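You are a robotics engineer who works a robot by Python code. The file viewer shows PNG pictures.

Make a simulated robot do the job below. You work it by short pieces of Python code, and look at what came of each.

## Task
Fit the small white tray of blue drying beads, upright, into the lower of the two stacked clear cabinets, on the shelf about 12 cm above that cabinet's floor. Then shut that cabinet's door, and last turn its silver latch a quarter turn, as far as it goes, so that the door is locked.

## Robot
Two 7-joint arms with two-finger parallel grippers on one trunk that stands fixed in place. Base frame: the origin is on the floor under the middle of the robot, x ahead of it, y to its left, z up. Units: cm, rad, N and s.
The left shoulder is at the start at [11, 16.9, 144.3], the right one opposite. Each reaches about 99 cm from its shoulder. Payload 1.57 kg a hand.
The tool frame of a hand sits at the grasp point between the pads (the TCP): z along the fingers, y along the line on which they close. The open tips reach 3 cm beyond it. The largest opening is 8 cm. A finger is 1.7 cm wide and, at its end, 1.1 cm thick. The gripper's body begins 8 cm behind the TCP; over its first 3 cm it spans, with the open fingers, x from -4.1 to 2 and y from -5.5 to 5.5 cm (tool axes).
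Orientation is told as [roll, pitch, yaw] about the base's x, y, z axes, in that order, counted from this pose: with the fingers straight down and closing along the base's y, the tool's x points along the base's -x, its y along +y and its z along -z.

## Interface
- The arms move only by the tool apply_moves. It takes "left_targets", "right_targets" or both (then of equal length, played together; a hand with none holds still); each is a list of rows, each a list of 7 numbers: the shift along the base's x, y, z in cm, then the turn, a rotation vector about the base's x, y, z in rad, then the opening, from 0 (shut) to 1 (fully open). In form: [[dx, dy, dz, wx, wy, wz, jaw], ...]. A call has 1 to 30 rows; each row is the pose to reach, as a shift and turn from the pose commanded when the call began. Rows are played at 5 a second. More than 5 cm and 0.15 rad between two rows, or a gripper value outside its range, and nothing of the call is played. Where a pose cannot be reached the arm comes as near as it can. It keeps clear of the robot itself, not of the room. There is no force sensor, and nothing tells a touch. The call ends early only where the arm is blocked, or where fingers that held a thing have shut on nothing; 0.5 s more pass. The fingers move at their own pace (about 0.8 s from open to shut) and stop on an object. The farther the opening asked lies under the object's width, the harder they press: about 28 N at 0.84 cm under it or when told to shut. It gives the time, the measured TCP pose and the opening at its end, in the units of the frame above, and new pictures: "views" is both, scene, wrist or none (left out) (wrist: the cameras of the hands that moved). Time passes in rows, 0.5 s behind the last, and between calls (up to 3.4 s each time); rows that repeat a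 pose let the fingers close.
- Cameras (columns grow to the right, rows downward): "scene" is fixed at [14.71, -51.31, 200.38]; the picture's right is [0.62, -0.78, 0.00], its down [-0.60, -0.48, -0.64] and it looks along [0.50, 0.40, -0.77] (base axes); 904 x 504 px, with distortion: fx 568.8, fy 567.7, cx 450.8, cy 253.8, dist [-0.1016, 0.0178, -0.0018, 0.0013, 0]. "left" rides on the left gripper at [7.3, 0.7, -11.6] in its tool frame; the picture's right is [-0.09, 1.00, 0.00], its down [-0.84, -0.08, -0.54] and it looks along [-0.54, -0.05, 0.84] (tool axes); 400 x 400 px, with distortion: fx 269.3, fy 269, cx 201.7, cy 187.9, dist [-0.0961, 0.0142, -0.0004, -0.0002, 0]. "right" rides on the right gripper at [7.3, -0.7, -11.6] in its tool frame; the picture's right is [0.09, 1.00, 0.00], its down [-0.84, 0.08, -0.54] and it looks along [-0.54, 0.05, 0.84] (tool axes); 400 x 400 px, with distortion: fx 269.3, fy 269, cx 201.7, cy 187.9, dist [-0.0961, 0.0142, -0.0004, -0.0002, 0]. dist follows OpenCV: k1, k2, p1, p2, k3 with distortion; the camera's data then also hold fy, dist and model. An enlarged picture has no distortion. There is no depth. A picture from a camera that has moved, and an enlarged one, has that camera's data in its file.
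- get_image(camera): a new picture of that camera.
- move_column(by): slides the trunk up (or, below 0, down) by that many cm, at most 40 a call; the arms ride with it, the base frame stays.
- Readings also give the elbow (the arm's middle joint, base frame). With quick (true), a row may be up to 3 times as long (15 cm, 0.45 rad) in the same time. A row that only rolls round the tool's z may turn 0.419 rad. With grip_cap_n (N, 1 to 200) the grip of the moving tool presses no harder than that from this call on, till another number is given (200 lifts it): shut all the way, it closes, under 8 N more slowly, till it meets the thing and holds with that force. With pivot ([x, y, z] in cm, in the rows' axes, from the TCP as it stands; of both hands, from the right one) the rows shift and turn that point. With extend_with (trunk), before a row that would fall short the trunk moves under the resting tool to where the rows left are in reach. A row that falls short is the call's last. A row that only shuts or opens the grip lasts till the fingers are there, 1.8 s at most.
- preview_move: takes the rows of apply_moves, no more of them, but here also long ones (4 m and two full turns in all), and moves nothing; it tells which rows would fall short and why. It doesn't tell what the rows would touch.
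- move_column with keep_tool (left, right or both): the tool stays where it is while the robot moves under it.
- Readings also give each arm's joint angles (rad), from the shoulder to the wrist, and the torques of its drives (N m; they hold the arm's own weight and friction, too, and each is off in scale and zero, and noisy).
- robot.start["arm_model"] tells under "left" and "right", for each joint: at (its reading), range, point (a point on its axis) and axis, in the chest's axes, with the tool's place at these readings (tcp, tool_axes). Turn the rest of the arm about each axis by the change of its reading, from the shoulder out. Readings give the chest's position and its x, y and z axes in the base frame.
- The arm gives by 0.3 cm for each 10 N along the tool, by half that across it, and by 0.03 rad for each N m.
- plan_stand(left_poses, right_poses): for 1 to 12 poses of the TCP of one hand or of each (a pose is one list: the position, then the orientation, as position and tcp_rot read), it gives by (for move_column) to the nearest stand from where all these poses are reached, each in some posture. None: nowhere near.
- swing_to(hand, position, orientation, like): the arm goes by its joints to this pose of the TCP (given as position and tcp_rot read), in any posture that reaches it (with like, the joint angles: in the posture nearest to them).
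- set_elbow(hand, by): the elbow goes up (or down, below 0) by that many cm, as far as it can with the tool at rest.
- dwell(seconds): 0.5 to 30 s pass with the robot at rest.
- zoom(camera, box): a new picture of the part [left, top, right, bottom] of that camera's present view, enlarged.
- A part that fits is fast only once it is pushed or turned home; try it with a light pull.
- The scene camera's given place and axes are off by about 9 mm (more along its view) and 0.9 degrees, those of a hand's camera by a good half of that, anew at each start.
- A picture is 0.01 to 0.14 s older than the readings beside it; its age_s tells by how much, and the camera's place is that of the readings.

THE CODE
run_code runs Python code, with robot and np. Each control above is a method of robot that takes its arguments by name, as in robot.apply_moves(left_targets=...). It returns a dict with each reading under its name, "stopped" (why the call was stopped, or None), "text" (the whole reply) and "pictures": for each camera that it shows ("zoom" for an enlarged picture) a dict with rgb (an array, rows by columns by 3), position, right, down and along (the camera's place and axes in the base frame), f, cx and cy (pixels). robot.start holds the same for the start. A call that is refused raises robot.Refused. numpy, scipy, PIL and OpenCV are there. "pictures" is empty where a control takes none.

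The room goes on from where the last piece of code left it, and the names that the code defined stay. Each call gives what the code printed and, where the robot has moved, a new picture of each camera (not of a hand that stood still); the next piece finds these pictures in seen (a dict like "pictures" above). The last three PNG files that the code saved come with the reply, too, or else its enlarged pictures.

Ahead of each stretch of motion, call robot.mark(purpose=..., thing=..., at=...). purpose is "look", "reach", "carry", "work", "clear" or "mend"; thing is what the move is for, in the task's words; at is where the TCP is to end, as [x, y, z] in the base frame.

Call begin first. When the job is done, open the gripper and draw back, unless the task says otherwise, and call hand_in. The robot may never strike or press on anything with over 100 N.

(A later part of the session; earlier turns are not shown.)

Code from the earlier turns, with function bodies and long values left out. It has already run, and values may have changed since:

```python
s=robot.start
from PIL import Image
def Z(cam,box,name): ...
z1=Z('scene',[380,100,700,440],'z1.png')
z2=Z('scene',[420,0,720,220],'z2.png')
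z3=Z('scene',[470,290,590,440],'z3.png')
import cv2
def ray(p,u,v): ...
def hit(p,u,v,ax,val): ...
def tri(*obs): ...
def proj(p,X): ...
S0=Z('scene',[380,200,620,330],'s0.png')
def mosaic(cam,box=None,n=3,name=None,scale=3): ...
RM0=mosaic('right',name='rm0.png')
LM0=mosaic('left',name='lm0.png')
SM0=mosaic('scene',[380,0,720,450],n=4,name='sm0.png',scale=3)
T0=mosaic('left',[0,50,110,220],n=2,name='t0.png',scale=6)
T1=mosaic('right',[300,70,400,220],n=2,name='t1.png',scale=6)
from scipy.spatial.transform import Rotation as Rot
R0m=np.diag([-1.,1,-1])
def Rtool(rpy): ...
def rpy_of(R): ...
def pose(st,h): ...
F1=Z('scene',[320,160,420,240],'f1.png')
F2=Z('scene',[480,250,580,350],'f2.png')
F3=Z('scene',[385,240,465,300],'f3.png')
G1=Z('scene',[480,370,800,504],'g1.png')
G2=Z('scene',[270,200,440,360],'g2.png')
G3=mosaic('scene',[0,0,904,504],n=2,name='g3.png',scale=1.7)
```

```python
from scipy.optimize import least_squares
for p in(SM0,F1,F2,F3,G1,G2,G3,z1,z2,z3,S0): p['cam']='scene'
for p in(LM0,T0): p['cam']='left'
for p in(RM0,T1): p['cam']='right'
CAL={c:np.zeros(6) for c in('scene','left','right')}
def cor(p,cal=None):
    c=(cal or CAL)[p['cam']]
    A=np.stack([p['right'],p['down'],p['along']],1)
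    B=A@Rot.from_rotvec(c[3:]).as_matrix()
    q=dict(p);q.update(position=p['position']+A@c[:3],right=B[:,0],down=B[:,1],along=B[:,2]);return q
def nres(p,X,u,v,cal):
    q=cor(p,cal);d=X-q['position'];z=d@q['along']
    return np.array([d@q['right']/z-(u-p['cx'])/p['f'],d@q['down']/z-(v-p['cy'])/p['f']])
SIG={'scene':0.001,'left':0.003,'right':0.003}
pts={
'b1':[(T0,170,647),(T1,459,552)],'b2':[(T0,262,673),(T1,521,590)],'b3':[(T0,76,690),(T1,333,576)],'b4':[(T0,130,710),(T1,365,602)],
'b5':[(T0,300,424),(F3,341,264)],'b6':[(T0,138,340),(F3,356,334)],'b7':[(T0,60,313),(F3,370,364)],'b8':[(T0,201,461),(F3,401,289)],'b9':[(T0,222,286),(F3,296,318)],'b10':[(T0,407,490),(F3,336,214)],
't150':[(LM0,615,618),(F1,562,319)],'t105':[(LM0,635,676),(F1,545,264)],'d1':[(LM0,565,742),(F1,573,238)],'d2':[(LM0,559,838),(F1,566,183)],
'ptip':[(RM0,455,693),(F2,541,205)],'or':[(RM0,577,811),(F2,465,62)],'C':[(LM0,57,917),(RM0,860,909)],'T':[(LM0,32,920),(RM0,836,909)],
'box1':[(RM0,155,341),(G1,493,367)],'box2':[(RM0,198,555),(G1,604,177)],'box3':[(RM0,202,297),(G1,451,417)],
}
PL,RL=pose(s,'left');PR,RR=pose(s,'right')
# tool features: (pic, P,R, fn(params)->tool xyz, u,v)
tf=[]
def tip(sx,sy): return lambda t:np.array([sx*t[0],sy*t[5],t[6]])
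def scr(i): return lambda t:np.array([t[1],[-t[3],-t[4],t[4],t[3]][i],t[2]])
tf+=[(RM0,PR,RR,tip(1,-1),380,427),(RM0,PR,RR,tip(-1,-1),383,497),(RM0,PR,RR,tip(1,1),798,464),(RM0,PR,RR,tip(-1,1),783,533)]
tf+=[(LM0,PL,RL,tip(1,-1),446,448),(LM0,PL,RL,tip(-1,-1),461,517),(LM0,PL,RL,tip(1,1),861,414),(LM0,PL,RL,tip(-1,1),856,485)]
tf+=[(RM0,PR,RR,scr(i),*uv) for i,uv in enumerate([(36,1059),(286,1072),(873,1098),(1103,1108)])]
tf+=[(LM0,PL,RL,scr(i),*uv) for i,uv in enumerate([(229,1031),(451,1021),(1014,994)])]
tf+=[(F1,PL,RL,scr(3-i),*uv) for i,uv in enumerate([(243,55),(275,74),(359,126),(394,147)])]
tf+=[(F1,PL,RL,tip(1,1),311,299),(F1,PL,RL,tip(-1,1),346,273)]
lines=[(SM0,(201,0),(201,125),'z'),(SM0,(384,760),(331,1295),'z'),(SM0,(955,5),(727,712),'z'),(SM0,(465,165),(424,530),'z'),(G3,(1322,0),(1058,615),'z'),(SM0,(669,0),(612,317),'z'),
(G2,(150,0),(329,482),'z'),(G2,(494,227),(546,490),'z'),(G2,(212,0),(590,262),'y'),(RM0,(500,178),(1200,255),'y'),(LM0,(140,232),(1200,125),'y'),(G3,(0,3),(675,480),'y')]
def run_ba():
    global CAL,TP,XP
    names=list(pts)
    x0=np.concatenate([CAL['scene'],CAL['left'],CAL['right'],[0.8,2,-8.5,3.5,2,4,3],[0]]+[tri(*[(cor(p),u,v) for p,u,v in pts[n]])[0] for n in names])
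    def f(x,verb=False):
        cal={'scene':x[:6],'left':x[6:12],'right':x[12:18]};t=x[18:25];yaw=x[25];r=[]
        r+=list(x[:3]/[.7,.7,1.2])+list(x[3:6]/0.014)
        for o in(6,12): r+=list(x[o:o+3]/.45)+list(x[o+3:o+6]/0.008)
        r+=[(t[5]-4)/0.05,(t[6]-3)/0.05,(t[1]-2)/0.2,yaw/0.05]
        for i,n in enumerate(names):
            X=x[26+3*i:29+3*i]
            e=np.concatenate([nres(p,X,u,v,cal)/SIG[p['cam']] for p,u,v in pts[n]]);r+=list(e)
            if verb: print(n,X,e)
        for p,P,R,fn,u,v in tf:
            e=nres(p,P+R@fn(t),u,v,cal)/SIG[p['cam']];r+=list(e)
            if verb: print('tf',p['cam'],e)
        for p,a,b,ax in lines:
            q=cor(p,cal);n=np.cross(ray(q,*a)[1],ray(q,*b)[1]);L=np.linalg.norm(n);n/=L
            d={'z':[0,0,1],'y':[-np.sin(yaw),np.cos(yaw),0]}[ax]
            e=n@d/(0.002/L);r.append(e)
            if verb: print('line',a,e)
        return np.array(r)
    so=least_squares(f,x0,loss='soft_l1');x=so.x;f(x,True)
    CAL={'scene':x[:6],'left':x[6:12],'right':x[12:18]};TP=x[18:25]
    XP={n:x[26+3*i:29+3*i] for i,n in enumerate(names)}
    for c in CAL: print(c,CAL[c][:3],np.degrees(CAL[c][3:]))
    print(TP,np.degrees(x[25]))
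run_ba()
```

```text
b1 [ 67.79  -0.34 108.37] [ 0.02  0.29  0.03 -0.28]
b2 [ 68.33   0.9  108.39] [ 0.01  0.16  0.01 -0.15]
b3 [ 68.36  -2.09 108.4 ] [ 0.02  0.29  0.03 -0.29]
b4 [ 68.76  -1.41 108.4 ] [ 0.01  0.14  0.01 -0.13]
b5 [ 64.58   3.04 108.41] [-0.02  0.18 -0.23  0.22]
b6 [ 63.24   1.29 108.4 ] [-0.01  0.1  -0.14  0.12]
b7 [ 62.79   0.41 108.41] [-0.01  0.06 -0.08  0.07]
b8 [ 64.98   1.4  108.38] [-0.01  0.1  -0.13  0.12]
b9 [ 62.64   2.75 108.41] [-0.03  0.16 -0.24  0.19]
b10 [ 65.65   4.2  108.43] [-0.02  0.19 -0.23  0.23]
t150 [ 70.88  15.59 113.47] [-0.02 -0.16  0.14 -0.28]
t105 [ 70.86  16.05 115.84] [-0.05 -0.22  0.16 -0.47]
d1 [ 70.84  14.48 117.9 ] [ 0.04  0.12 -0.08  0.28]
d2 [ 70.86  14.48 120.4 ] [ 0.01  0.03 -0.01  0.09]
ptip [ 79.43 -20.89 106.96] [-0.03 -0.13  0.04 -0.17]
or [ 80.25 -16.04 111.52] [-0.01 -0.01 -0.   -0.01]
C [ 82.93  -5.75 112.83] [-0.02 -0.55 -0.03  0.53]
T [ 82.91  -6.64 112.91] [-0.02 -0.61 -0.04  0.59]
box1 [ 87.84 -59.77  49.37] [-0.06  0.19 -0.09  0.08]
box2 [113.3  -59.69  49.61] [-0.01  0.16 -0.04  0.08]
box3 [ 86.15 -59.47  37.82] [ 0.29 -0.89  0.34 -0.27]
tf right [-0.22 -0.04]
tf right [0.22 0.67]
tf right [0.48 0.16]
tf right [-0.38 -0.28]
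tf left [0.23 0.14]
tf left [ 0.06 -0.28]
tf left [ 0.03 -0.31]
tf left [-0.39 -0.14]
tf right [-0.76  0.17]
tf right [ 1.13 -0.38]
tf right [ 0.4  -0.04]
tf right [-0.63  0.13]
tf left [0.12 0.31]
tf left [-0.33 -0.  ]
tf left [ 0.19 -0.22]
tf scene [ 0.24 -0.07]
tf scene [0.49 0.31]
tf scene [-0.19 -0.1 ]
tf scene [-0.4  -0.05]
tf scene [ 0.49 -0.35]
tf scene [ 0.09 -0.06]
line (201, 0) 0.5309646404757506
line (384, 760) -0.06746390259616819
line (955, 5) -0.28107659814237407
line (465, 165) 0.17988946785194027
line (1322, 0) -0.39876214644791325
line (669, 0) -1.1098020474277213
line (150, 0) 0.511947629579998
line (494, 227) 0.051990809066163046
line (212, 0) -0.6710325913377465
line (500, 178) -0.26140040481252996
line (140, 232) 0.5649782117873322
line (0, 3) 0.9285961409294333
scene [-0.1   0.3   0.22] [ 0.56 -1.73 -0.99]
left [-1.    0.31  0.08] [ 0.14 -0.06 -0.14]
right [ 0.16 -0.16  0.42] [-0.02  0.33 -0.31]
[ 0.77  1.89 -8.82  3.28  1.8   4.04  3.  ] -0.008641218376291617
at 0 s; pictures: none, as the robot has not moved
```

```python
def H(p,u,v,ax,val): return hit(cor(p),u,v,ax,val)
def T(*o): return tri(*[(cor(p),u,v) for p,u,v in o])
def PJ(p,X): return proj(cor(p),X)
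for z in (104,105,106,107):
    print(z,'counter edge',H(RM0,500,178,2,z),H(RM0,1200,255,2,z),H(LM0,140,232,2,z),H(LM0,1200,125,2,z),H(G2,212,0,2,z),H(G2,590,262,2,z))
    print('  hinge bottom',H(SM0,530,975,2,z),'door bottom',H(SM0,332,1298,2,z),'back corner',H(SM0,727,712,2,z), 'floor edge',H(RM0,370,627,2,z),H(RM0,660,648,2,z),H(RM0,1060,670,2,z))
print('rim C',T((T0,205,890),(T1,320,783)))
print('rim B',T((T0,541,505),(F3,262,160)))
print('rim A',T((T0,50,102),(F3,238,378)))
print('blue C',T((T0,212,814),(T1,303,706)))
for x in (73,74,75,76,77,78):
    print(x,'rails L',[H(SM0,u,v,0,x) for u,v in[(235,247),(235,331),(235,408),(235,479),(235,545)]])
    print('    R cam',[H(RM0,u,v,0,x) for u,v in[(337,630),(294,802),(1063,683),(1137,853)]])
```

```text
104 counter edge [ 61.8  -20.01 104.  ] [ 61.82   1.65 104.  ] [ 61.8    1.67 104.  ] [ 61.76  33.37 104.  ] [ 62.49  46.14 104.  ] [ 62.73   5.67 104.  ]
  hinge bottom [ 75.48 -25.98 104.  ] door bottom [ 49.35 -29.5  104.  ] back corner [104.74 -24.35 104.  ] floor edge [ 78.93 -24.77 104.  ] [ 78.86 -12.91 104.  ] [ 78.39   4.07 104.  ]
105 counter edge [ 61.66 -19.91 105.  ] [ 61.68   0.92 105.  ] [ 61.67   2.23 105.  ] [ 61.63  32.74 105.  ] [ 61.99  45.12 105.  ] [ 62.23   5.08 105.  ]
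  hinge bottom [ 74.84 -26.25 105.  ] door bottom [ 48.99 -29.73 105.  ] back corner [103.8  -24.63 105.  ] floor edge [ 78.14 -24.48 105.  ] [ 78.07 -13.08 105.  ] [ 77.62   3.25 105.  ]
106 counter edge [ 61.52 -19.81 106.  ] [ 61.54   0.2  106.  ] [ 61.54   2.79 106.  ] [ 61.5   32.11 106.  ] [ 61.49  44.11 106.  ] [ 61.72   4.48 106.  ]
  hinge bottom [ 74.21 -26.51 106.  ] door bottom [ 48.63 -29.95 106.  ] back corner [102.86 -24.91 106.  ] floor edge [ 77.34 -24.2  106.  ] [ 77.28 -13.25 106.  ] [ 76.85   2.44 106.  ]
107 counter edge [ 61.39 -19.71 107.  ] [ 61.4   -0.53 107.  ] [ 61.4    3.35 107.  ] [ 61.37  31.47 107.  ] [ 60.99  43.1  107.  ] [ 61.22   3.89 107.  ]
  hinge bottom [ 73.57 -26.77 107.  ] door bottom [ 48.27 -30.18 107.  ] back corner [101.92 -25.19 107.  ] floor edge [ 76.55 -23.92 107.  ] [ 76.49 -13.42 107.  ] [ 76.08   1.62 107.  ]
rim C (array([ 71.76,  -1.19, 109.02]), [0.01, 0.01])
rim B (array([ 65.63,   6.42, 109.07]), [0.17, 0.17])
rim A (array([ 60.12,   2.09, 109.19]), [0.05, 0.05])
blue C (array([ 70.96,  -1.29, 107.97]), [0.0, 0.0])
73 rails L [array([ 73.  ,  -2.6 , 150.96]), array([ 73.  ,  -2.59, 145.88]), array([ 73.  ,  -2.58, 140.81]), array([ 73.  ,  -2.57, 135.73]), array([ 73.  ,  -2.55, 130.62])]
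    R cam [array([ 73.  , -23.52, 111.74]), array([ 73.  , -22.78, 117.92]), array([ 73.  ,  -1.86, 111.62]), array([ 73.  ,  -3.13, 117.83])]
74 rails L [array([ 74.  ,  -1.77, 150.12]), array([ 74.  ,  -1.76, 144.95]), array([ 74.  ,  -1.74, 139.79]), array([ 74.  ,  -1.73, 134.63]), array([ 74.  ,  -1.72, 129.43])]
    R cam [array([ 74.  , -23.94, 110.49]), array([ 74.  , -23.15, 117.09]), array([ 74.  ,  -0.82, 110.37]), array([ 74.  ,  -2.17, 116.99])]
75 rails L [array([ 75.  ,  -0.93, 149.28]), array([ 75.  ,  -0.92, 144.03]), array([ 75.  ,  -0.91, 138.78]), array([ 75.  ,  -0.9 , 133.53]), array([ 75.  ,  -0.89, 128.24])]
    R cam [array([ 75.  , -24.35, 109.25]), array([ 75.  , -23.52, 116.26]), array([ 75.  ,   0.23, 109.11]), array([ 75.  ,  -1.21, 116.16])]
76 rails L [array([ 76.  ,  -0.1 , 148.44]), array([ 76.  ,  -0.09, 143.1 ]), array([ 76.  ,  -0.08, 137.76]), array([ 76.  ,  -0.06, 132.42]), array([ 76.  ,  -0.05, 127.05])]
    R cam [array([ 76.  , -24.77, 108.  ]), array([ 76.  , -23.88, 115.44]), array([ 76.  ,   1.28, 107.86]), array([ 76.  ,  -0.25, 115.32])]
77 rails L [array([ 77.  ,   0.73, 147.6 ]), array([ 77.  ,   0.74, 142.17]), array([ 77.  ,   0.76, 136.75]), array([ 77.  ,   0.77, 131.32]), array([ 77.  ,   0.78, 125.86])]
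    R cam [array([ 77.  , -25.19, 106.76]), array([ 77.  , -24.25, 114.61]), array([ 77.  ,   2.32, 106.6 ]), array([ 77.  ,   0.71, 114.49])]
78 rails L [array([ 78.  ,   1.57, 146.76]), array([ 78.  ,   1.58, 141.25]), array([ 78.  ,   1.59, 135.74]), array([ 78.  ,   1.6 , 130.22]), array([ 78.  ,   1.62, 124.68])]
    R cam [array([ 78.  , -25.6 , 105.51]), array([ 78.  , -24.62, 113.78]), array([ 78.  ,   3.37, 105.35]), array([ 78.  ,   1.67, 113.65])]
at 0 s; pictures: none, as the robot has not moved
```

```python
def avgzoom(cam,box,n=4):
    ims=[robot.zoom(camera=cam,box=box)['pictures']['zoom'] for _ in range(n)]
    p=dict(ims[0]);p['fl']=np.mean([i['rgb'].astype(np.float32) for i in ims],0);p['rgb']=p['fl'].round().astype(np.uint8);p['cam']=cam;return p
def enh(p,name,sig=25,gain=7,up=1.5):
    g=p['fl'] if 'fl' in p else p['rgb'].astype(np.float32)
    g=cv2.GaussianBlur(g,(0,0),0.8)
    b=cv2.medianBlur(p['rgb'],2*sig+1).astype(np.float32);b=cv2.GaussianBlur(b,(0,0),3)
    o=np.clip(128+0.3*(b-128)+gain*(g-b),0,255).astype(np.uint8)
    if up!=1:o=cv2.resize(o,None,fx=up,fy=up,interpolation=cv2.INTER_CUBIC)
    Image.fromarray(o).save(name)
    q=dict(p);q.update(rgb=o,f=p['f']*up,cx=(p['cx']+.5)*up-.5,cy=(p['cy']+.5)*up-.5);q.pop('fl',None);return q
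E1=enh(avgzoom('scene',[440,40,680,200]),'e1.png')
E2=enh(avgzoom('scene',[470,160,670,340]),'e2.png')
E3=enh(avgzoom('right',[60,130,380,400]),'e3.png',up=3,sig=12,gain=5)
```

```text
at 0 s; pictures: e1.png, e2.png, e3.png
```

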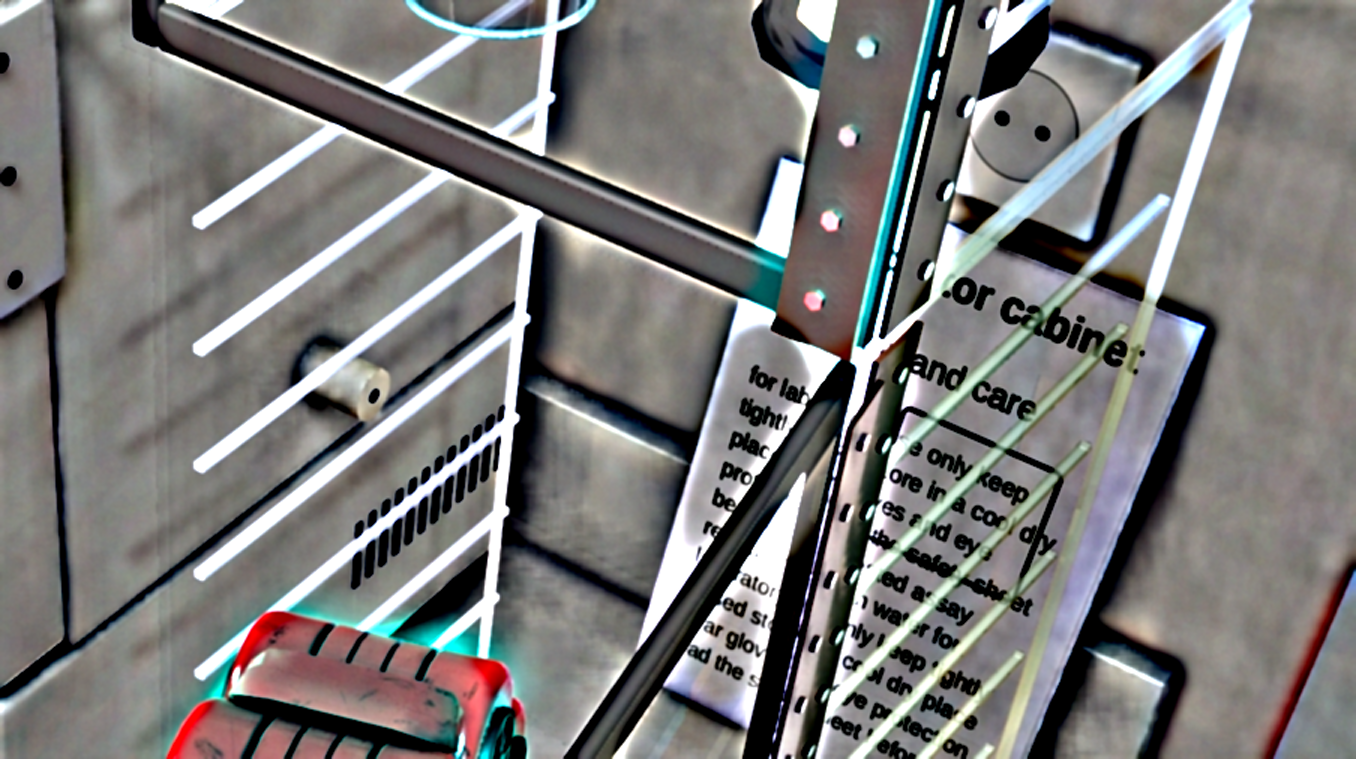

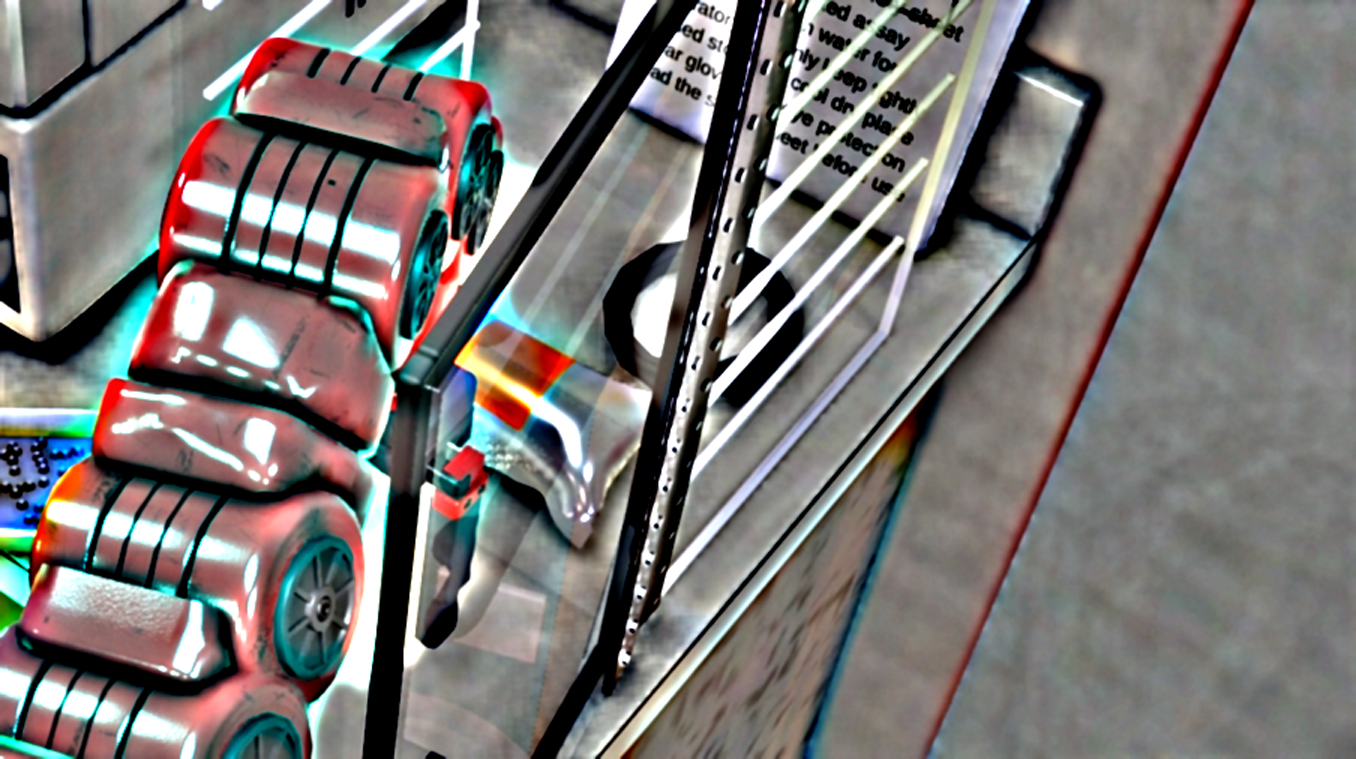

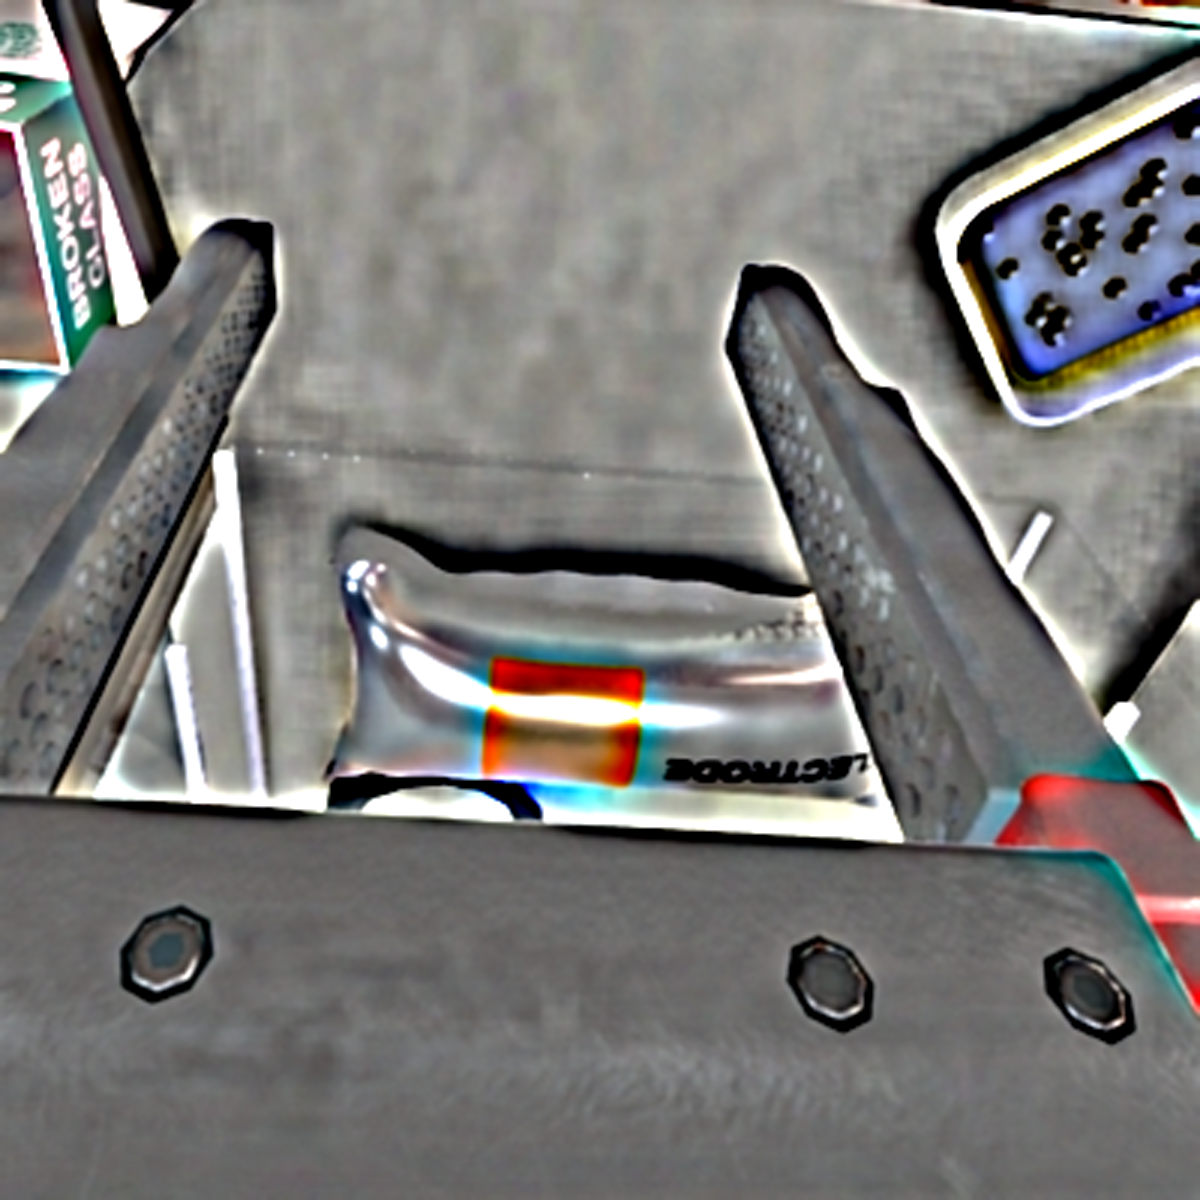

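```python
def rect(p,z,x0,x1,y0,y1,k=40):
    xs=np.arange(x1,x0,-1/k);ys=np.arange(y1,y0,-1/k)
    Y,X=np.meshgrid(ys,xs);P=np.stack([X,Y,np.full_like(X,z)],-1).reshape(-1,3)
    q=cor(p);d=P-q['position'];zz=d@q['along']
    u=(d@q['right']/zz*p['f']+p['cx']).reshape(X.shape).astype(np.float32);v=(d@q['down']/zz*p['f']+p['cy']).reshape(X.shape).astype(np.float32)
    return cv2.remap(p['rgb'],u,v,cv2.INTER_LINEAR)
ims=[rect(p,109.1,58,74,-8,8,30) for p in(T0,T1,F3)]
mix=np.where((ims[0].sum(2,keepdims=True)>0)&(ims[1].sum(2,keepdims=True)>0),ims[0]//2+ims[1]//2,np.maximum(ims[0],ims[1]))
Image.fromarray(np.vstack([np.hstack(ims[:2]),np.hstack([ims[2],mix])])).save('rect.png')
for x in (48,49,50,51):
    print(x,'door top free',H(SM0,385,742,0,x),'bottom free',H(SM0,332,1298,0,x))
for x in (75,76,77):
    print(x,'hinge top',H(SM0,668,335,0,x),'gasket top at hinge',H(SM0,657,342,0,x),'upper gasket BL',H(SM0,200,127,0,x),'upper leaf',H(SM0,612,317,0,x),'leaf bottom',H(SM0,530,975,0,x))
for z in (106.3,107): print(z,H(RM0,130,0,2,z),H(RM0,283,470,2,z), H(SM0,345,1270,2,z),H(SM0,522,950,2,z))
for z in (128,130,132): print(z,'latch inner end',H(z3,384,186,2,z),'handle',H(z3,450,188,2,z),H(z3,409,258,2,z),H(z3,420,200,2,z))
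for y in (1.2,1.6): print([H(SM0,u,v,1,y) for u,v in[(476,83),(467,165),(459,240),(451,311),(443,376),(437,437),(430,494)]])
for y in (-24.3,-24.7): print([H(SM0,u,v,1,y) for u,v in[(868,232),(842,316),(817,394),(795,466),(773,531),(754,592),(736,650)]])
K1=Z('scene',[495,330,545,380],'k1.png');K1['cam']='scene'
K2=Z('scene',[560,70,640,130],'k2.png');K2['cam']='scene'
```

```text
48 door top free [ 48.   -30.2  155.02] bottom free [ 48.   -30.35 107.73]
49 door top free [ 49.   -29.57 153.68] bottom free [ 49.   -29.72 104.97]
50 door top free [ 50.   -28.94 152.33] bottom free [ 50.   -29.09 102.21]
51 door top free [ 51.   -28.31 150.98] bottom free [ 51.   -28.47  99.45]
75 hinge top [ 75.   -25.62 154.95] gasket top at hinge [ 75.   -25.19 154.38] upper gasket BL [ 75.     1.35 155.25] upper leaf [ 75.   -22.84 154.65] leaf bottom [ 75.   -26.18 104.75]
76 hinge top [ 76.  -25.2 154.2] gasket top at hinge [ 76.   -24.76 153.63] upper gasket BL [ 76.     2.22 154.51] upper leaf [ 76.   -22.37 153.9 ] leaf bottom [ 76.   -25.77 103.18]
77 hinge top [ 77.   -24.77 153.46] gasket top at hinge [ 77.   -24.33 152.87] upper gasket BL [ 77.     3.09 153.76] upper leaf [ 77.   -21.9  153.14] leaf bottom [ 77.   -25.35 101.6 ]
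106.3 [ 58.44 -28.82 106.3 ] [ 70.89 -26.58 106.3 ] [ 50.32 -29.57 106.3 ] [ 75.32 -25.11 106.3 ]
107 [ 58.43 -28.48 107.  ] [ 70.52 -26.31 107.  ] [ 50.05 -29.74 107.  ] [ 74.87 -25.3  107.  ]
128 latch inner end [ 52.83 -29.23 128.  ] handle [ 54.61 -31.53 128.  ] [ 50.63 -32.17 128.  ] [ 53.27 -30.86 128.  ]
130 latch inner end [ 51.77 -29.84 130.  ] handle [ 53.5  -32.07 130.  ] [ 49.63 -32.7  130.  ] [ 52.2  -31.43 130.  ]
132 latch inner end [ 50.71 -30.45 132.  ] handle [ 52.39 -32.62 132.  ] [ 48.63 -33.23 132.  ] [ 51.12 -32.   132.  ]
[array([100.71,   1.2 , 147.03]), array([100.73,   1.2 , 141.51]), array([100.77,   1.2 , 136.05]), array([100.76,   1.2 , 130.51]), array([100.66,   1.2 , 125.12]), array([100.77,   1.2 , 119.57]), array([100.67,   1.2 , 114.16])]
[array([101.37,   1.6 , 146.63]), array([101.38,   1.6 , 141.07]), array([101.43,   1.6 , 135.56]), array([101.42,   1.6 , 129.98]), array([101.31,   1.6 , 124.55]), array([101.42,   1.6 , 118.96]), array([101.33,   1.6 , 113.51])]
[array([102.21, -24.3 , 146.15]), array([102.33, -24.3 , 140.54]), array([102.29, -24.3 , 134.95]), array([102.46, -24.3 , 129.22]), array([102.19, -24.3 , 123.91]), array([102.27, -24.3 , 118.31]), array([102.36, -24.3 , 112.56])]
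[array([100.91, -24.7 , 146.95]), array([101.03, -24.7 , 141.42]), array([100.99, -24.7 , 135.92]), array([101.16, -24.7 , 130.27]), array([100.89, -24.7 , 125.04]), array([100.97, -24.7 , 119.52]), array([101.06, -24.7 , 113.85])]
at 0 s; pictures: rect.png, k1.png, k2.png
```

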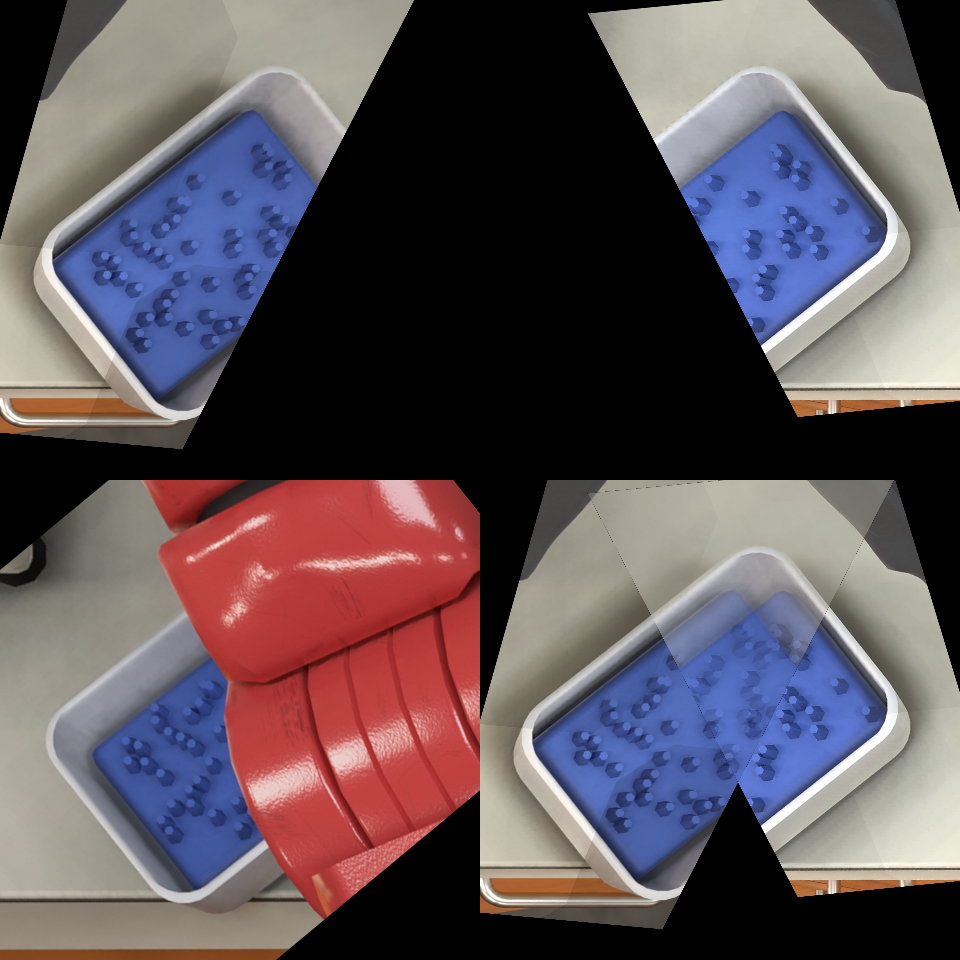

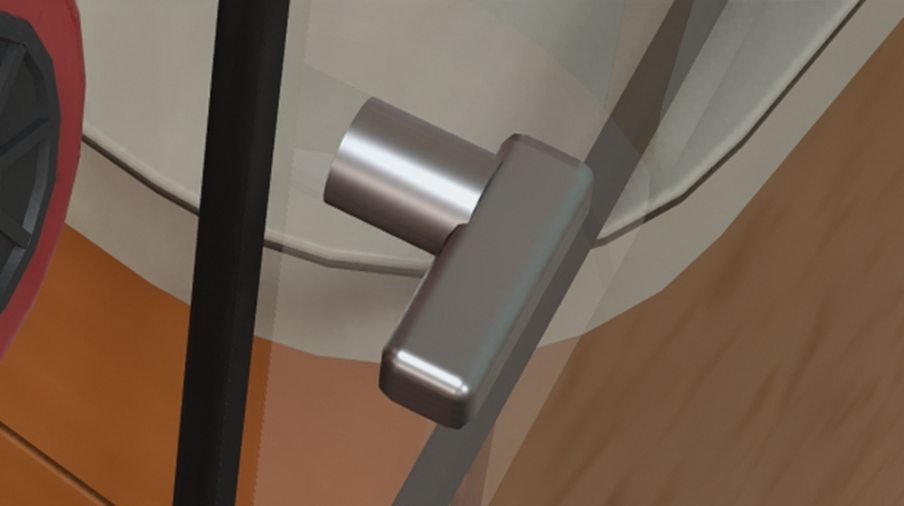

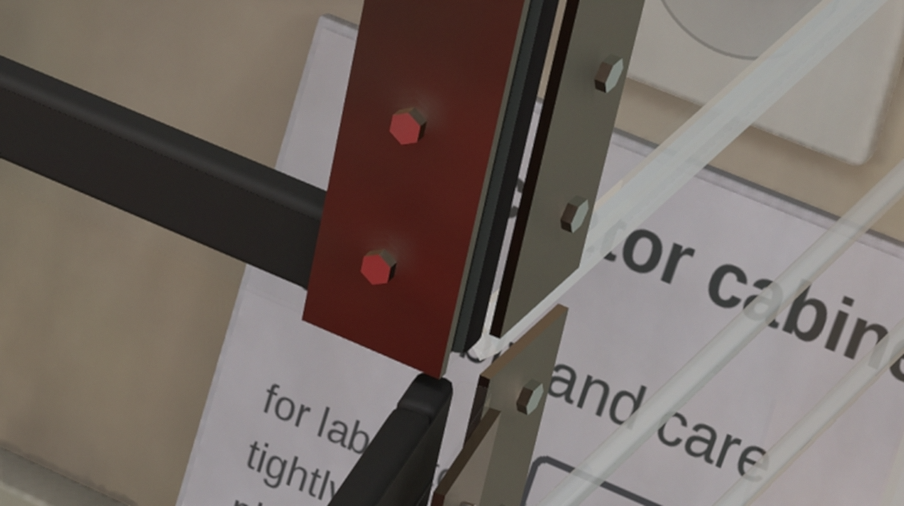

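```python
r=robot.preview_move(right_targets=[[-10,0,0,0,-0.5,0,1],[-25,0,5,0,-1.2,0,1],[-25,-18,10,0,-1.57,0,1]])
print(r)
r=robot.preview_move(right_targets=[[-5,0,0,0,-0.3,0,1]])
print(r)
print([m for m in dir(robot) if not m.startswith('_')])
```

```text
{'stopped': None, 'text': 'right hand would fall short: row 1, 2, 3 (row 1: joint 2, 3, 6 at its end (1 is at the shoulder); short by 8.4 cm and 0.419 rad; the last pose is in reach with the trunk moved by -25.0 cm; with extend_with the robot looks for a place from which the rows are in reach)', 'right hand would fall short': 'row 1, 2, 3 (row 1: joint 2, 3, 6 at its end (1 is at the shoulder); short by 8.4 cm and 0.419 rad; the last pose is in reach with the trunk moved by -25.0 cm; with extend_with the robot looks for a place from which the rows are in reach)', 'pictures': {}}
{'stopped': None, 'text': 'right hand would fall short: row 1 (row 1: joint 2, 3, 6 at its end (1 is at the shoulder); short by 3.6 cm and 0.227 rad; no clear posture reaches the last pose from here; it does with the tool turned by [0.175, -0.192, 0.052] rad about the base axes; with extend_with the robot looks for a place from which the rows are in reach)', 'right hand would fall short': 'row 1 (row 1: joint 2, 3, 6 at its end (1 is at the shoulder); short by 3.6 cm and 0.227 rad; no clear posture reaches the last pose from here; it does with the tool turned by [0.175, -0.192, 0.052] rad about the base axes; with extend_with the robot looks for a place from which the rows are in reach)', 'pictures': {}}
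['Refused', 'start']
at 0 s; pictures: scene
```

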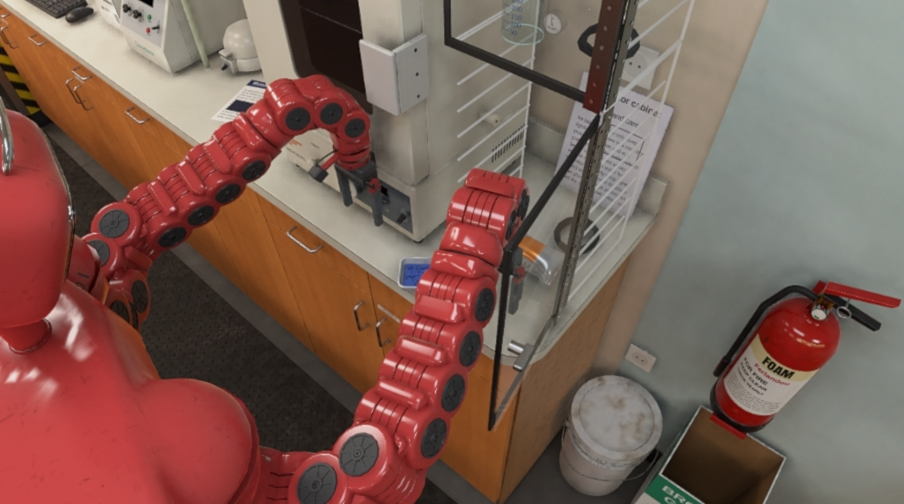

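```python
def rx(a):c,s_=np.cos(a),np.sin(a);return np.array([[1,0,0],[0,c,-s_],[0,s_,c]])
def ry(a):c,s_=np.cos(a),np.sin(a);return np.array([[c,0,s_],[0,1,0],[-s_,0,c]])
def rz(a):c,s_=np.cos(a),np.sin(a);return np.array([[c,-s_,0],[s_,c,0],[0,0,1]])
A_=5.76;MIR=np.diag([1.,-1,1])
LIM=np.array(s['arm_model']['left']['range'])
def fk(q,h,dz=0):
    p=np.array([11.08,16.94,144.36+dz]);R=rz(q[0]);J=[];AX=[]
    p=p+R@[0,0,-8.47]
    def step(p,R,Rj,ax,L):
        J.append(p);AX.append(R[:,ax]);R=R@Rj;return p-R[:,2]*L,R
    for i in range(3):p,R=step(p,R,ry(-q[1]),1,A_)
    for i in range(2):p,R=step(p,R,rx(q[2]),0,A_)
    for i in range(4):p,R=step(p,R,ry(-q[3]),1,A_)
    p,R=step(p,R,rz(q[4]),1,5.46)
    for i in range(3):p,R=step(p,R,ry(-q[5]),1,A_ if i<2 else 6.0)
    p,R=step(p,R,rz(q[6]),1,15.5)
    Rt=R@R0m;J=np.array(J);AX=np.array(AX)
    if h=='right': p=MIR@p;Rt=MIR@Rt@MIR;J=J@MIR;AX=AX@MIR
    return p,Rt,J,AX
im=G3['rgb'].copy()
for h in('left','right'):
    q=np.array(s['arm_model'][h]['at']);p,Rt,J,AX=fk(q,h);print(p,rpy_of(Rt).round(4)*100,J[8])
    for j,a in zip(J,AX):
        uv=PJ(G3,[j-5*a,j,j+5*a]).astype(int)
        cv2.line(im,tuple(uv[0]),tuple(uv[2]),(0,255,0),1)
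        for w in uv: cv2.circle(im,tuple(w),3,(255,255,0),-1)
Image.fromarray(im).save('ov.png')
print('tray bottom',H(T1,200,352,2,106),H(T1,600,132,2,106),'rim',H(T1,205,393,2,109.1),H(T1,600,182,2,109.1))
print('AB bottom',H(T0,260,160,2,106),H(T0,520,378,2,106),'rim',H(T0,200,170,2,109.1),H(T0,510,420,2,109.1))
print('oven foot',H(SM0,115,725,2,106),'oven corner',H(SM0,105,562,0,70.8))
for y in(7,8,9): print(y,H(SM0,42,147,1,y),H(SM0,57,343,1,y),H(SM0,138,90,1,y),H(SM0,102,556,1,y))
```

```text
[ 65.19  16.89 118.71] [-0.12 -0.27 -0.04] [ 47.06  23.39 140.41]
[ 65.19 -16.89 118.67] [ 0.14 -0.26  0.02] [ 47.07 -23.39 140.37]
tray bottom [ 65.9   -4.09 106.  ] [ 62.1    0.49 106.  ] rim [ 65.48  -5.51 109.1 ] [ 62.19  -1.49 109.1 ]
AB bottom [ 61.46   2.53 106.  ] [ 64.85   5.23 106.  ] rim [ 61.1   3.5 109.1] [ 64.57   6.34 109.1 ]
oven foot [ 73.06   9.07 106.  ] oven corner [ 70.8    6.4  125.51]
7 [ 69.32   7.   154.64] [ 69.04   7.   142.94] [ 76.59   7.   154.66] [ 71.16   7.   125.43]
8 [ 70.26   8.   153.86] [ 69.98   8.   141.97] [ 77.65   8.   153.88] [ 72.13   8.   124.15]
9 [ 71.2    9.   153.08] [ 70.91   9.   140.99] [ 78.71   9.   153.1 ] [ 73.1    9.   122.87]
at 0 s; pictures: ov.png
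```

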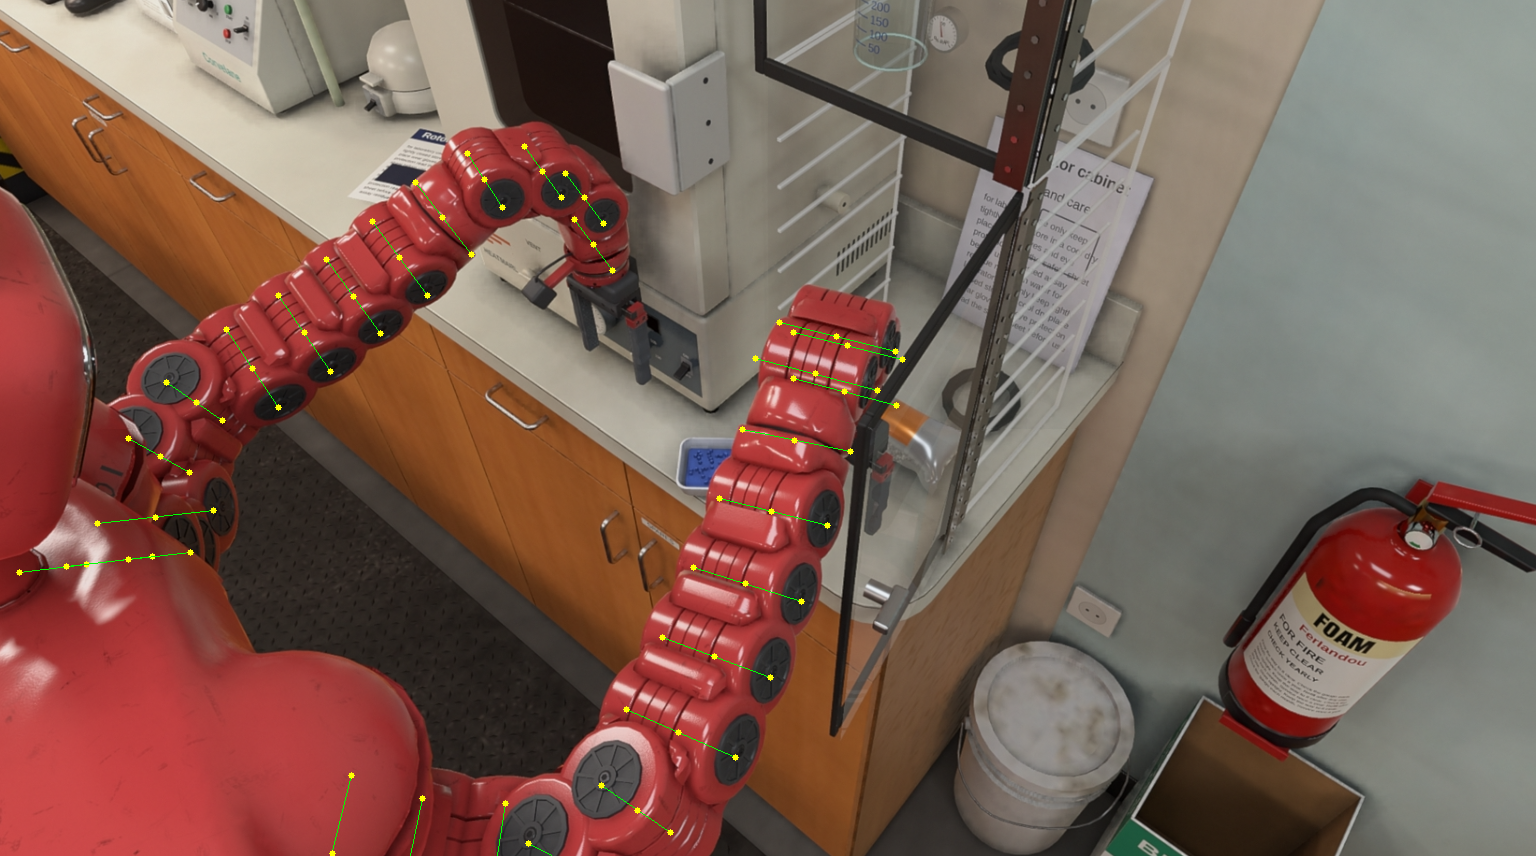

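```python
def Rhp(h,p,roll=0):
    # heading h, pitch below horizontal p, roll about tool z (deg); roll 0: camera below
    return rz(np.radians(h))@ry(-np.radians(90-p))@R0m@rz(np.radians(roll))
def ik(P,R,h,dz=0,q0=None,w=0.02,m=0.02):
    if q0 is None:q0=np.array([0.2,0.1,-0.1,0.45,0,-0.3,0])
    def f(q):
        p,Rt,J,_=fk(q,h,dz)
        return np.concatenate([p-P,30*Rot.from_matrix(Rt@R.T).as_rotvec(),w*(q-q0)*[1,3,2,4,1,3,.3]])
    so=least_squares(f,np.clip(q0,LIM[:,0]+m+1e-3,LIM[:,1]-m-1e-3),bounds=(LIM[:,0]+m,LIM[:,1]-m))
    return so.x,np.linalg.norm(so.fun[:6])
for dz in(10,0,-10,-20):
    print('dz',dz)
    for n,h,P,R in[('grasp35','left',[65.3,1.1,108.8],Rhp(-51.6,35)),('grasp45','left',[65.3,1.1,109],Rhp(-51.6,45)),('lift','left',[66,-6,125],Rhp(-30,40)),('place','left',[84,-11,122.5],Rhp(-20,40)),('lpark','left',[55,18,122],Rhp(-10,40)),
      ('ret','right',[43,-24,120],Rhp(0,30)),('ret2','right',[43,-24,105],Rhp(0,30)),('ret3','right',[43,-24,145],Rhp(0,-20)),
      ('pre','right',[48,-37,130],Rhp(45,0,90)),('mid','right',[50,-20,130],Rhp(35,0,90)),('mid2','right',[56,-8,130],Rhp(20,0,90)),('latch','right',[72.5,-1.5,130],Rhp(0,0,90))]:
        q,e=ik(np.array(P),R,h,dz);print('  ',n,q,round(e,2),fk(q,h,dz)[2][8])
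```

```text
dz 10
   grasp35 [ 0.2   0.12 -0.17  0.46  0.48 -0.55 -0.88] 0.0 [ 35.    15.34 114.7 ]
   grasp45 [ 0.12  0.15 -0.16  0.46  0.34 -0.61 -0.78] 0.0 [ 37.28  14.33 117.09]
   lift [-0.26  0.23 -0.24  0.54 -0.3  -0.66 -0.38] 0.0 [ 37.12   2.36 125.97]
   place [-0.26  0.43 -0.09  0.18 -0.1  -0.38  0.05] 0.0 [ 48.7    2.71 133.14]
   lpark [ 0.32  0.2   0.61  0.63  1.55 -0.49  0.52] 5.61 [ 29.02  36.78 131.63]
   ret [ 1.12  0.    0.47  0.63  1.79 -0.36 -0.45] 13.38 [  7.56 -34.97 117.48]
   ret2 [ 0.85 -0.2   0.37  0.63  1.05 -0.23 -0.48] 4.15 [  2.83 -21.4  111.24]
   ret3 [ 0.97 -0.01  0.06  0.63  1.77 -0.29 -0.93] 13.38 [ 17.37 -29.01 112.03]
   pre [ 1.29  0.18 -0.07  0.42  1.75 -0.66  0.72] 0.0 [ 21.46 -42.97 117.16]
   mid [ 0.91  0.03  0.15  0.63  1.74 -0.43  1.01] 1.18 [ 18.17 -32.76 114.39]
   mid2 [ 0.1  -0.02  0.2   0.63  0.67 -0.23  1.5 ] 5.86 [ 23.18 -23.44 112.48]
   latch [-0.35  0.14 -0.14  0.5  -0.63 -0.28  1.75] 0.0 [ 33.1   -3.81 117.19]
dz 0
   grasp35 [ 0.17  0.17 -0.16  0.51  0.52 -0.64 -0.64] 0.0 [ 38.38  16.19 109.77]
   grasp45 [ 0.03  0.22  0.03  0.49  0.73 -0.66 -0.42] 0.0 [ 41.24  18.76 112.72]
   lift [-0.06  0.32 -0.57  0.49 -0.88 -0.66 -0.57] 0.0 [ 36.42  -1.07 127.29]
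   place [-0.26  0.49 -0.08  0.17 -0.07 -0.43  0.06] 0.0 [ 49.65   2.54 130.46]
   lpark [ 0.32  0.35  0.61  0.63  1.84 -0.57  0.7 ] 3.79 [ 30.66  37.39 131.24]
   ret [ 1.05  0.34  0.21  0.63  1.9  -0.66  0.6 ] 13.12 [ 21.67 -46.49 127.12]
   ret2 [ 1.06 -0.11  0.47  0.63  1.59 -0.27 -0.62] 10.91 [  4.59 -28.01 103.82]
   ret3 [ 1.24  0.37  0.18  0.63  1.66 -0.37  0.4 ] 13.78 [ 16.64 -48.15 129.39]
   pre [ 1.37  0.24 -0.19  0.43  1.68 -0.66  1.  ] 0.0 [ 24.31 -45.82 113.69]
   mid [ 0.92  0.16  0.12  0.63  1.73 -0.46  1.39] 2.67 [ 24.   -39.02 112.03]
   mid2 [ 0.23  0.16  0.45  0.63  1.09 -0.27  1.93] 9.0 [ 31.34 -32.66 115.51]
   latch [-0.39  0.22 -0.12  0.52 -0.58 -0.38  1.61] 0.0 [ 36.9   -2.18 113.64]
dz -10
   grasp35 [ 0.11  0.26  0.02  0.51  0.89 -0.66 -0.28] 0.0 [ 42.74  20.88 106.72]
   grasp45 [-0.11  0.31  0.27  0.47  1.18 -0.66 -0.16] 0.0 [ 44.4   22.56 111.7 ]
   lift [ 0.14  0.41 -0.61  0.42 -0.72 -0.66 -0.31] 3.42 [ 39.34   1.73 122.44]
   place [-0.31  0.61 -0.04  0.09 -0.02 -0.43  0.05] 0.0 [ 49.53   2.43 130.62]
   lpark [ 0.35  0.45  0.49  0.62  1.89 -0.66  0.86] 0.0 [ 32.25  37.   127.13]
   ret [ 1.01  0.52  0.22  0.63  2.11 -0.66  1.09] 7.47 [ 21.54 -44.59 131.75]
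   ret2 [ 1.11  0.17  0.3   0.63  1.79 -0.55  0.05] 14.34 [ 15.33 -43.03 104.69]
   ret3 [ 1.24  0.59  0.3   0.63  1.64 -0.42  1.1 ] 7.69 [ 12.23 -43.47 136.61]
   pre [ 1.41  0.33 -0.24  0.41  1.67 -0.63  1.18] 0.0 [ 25.48 -49.1  111.91]
   mid [ 0.92  0.3   0.13  0.63  1.72 -0.46  1.81] 1.3 [ 26.92 -43.47 113.09]
   mid2 [ 0.2   0.38  0.61  0.63  1.56 -0.39  2.29] 7.03 [ 32.83 -34.81 123.77]
   latch [-0.39  0.31 -0.11  0.52 -0.58 -0.46  1.53] 0.0 [ 40.39  -0.77 111.79]
dz -20
   grasp35 [ 0.    0.37  0.19  0.47  1.21 -0.66 -0.07] 0.0 [ 45.6   23.67 106.13]
   grasp45 [-0.51  0.4   0.61  0.38  1.49 -0.66 -0.21] 0.63 [ 43.46  21.69 111.02]
   lift [ 0.56  0.63 -0.53  0.3   0.23 -0.66  0.27] 0.75 [ 43.29  13.47 124.48]
   place [-0.37  0.63 -0.    0.13 -0.02 -0.49  0.02] 3.55 [ 48.12   2.48 123.93]
   lpark [ 0.22  0.51  0.61  0.56  2.   -0.66  0.74] 3.43 [ 30.37  36.64 121.33]
   ret [ 1.09  0.59  0.14  0.63  2.04 -0.66  1.26] 0.44 [ 20.28 -42.6  126.94]
   ret2 [ 1.01  0.45  0.24  0.63  2.06 -0.66  0.9 ] 10.62 [ 22.09 -45.95 116.31]
   ret3 [ 1.07  0.63  0.36  0.63  1.51 -0.45  1.22] 0.58 [ 14.15 -41.14 128.84]
   pre [ 1.39  0.45 -0.18  0.37  1.79 -0.58  1.28] 0.0 [ 24.95 -52.08 111.36]
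   mid [ 0.98  0.4  -0.22  0.59  1.27 -0.62  1.95] 0.0 [ 33.9  -40.04 111.83]
   mid2 [ 0.13  0.49  0.61  0.63  1.62 -0.47  2.46] 1.81 [ 32.1  -33.02 120.48]
   latch [-0.37  0.42 -0.11  0.47 -0.58 -0.52  1.51] 0.0 [ 42.76  -0.26 111.04]
at 0 s; pictures: none, as the robot has not moved
```

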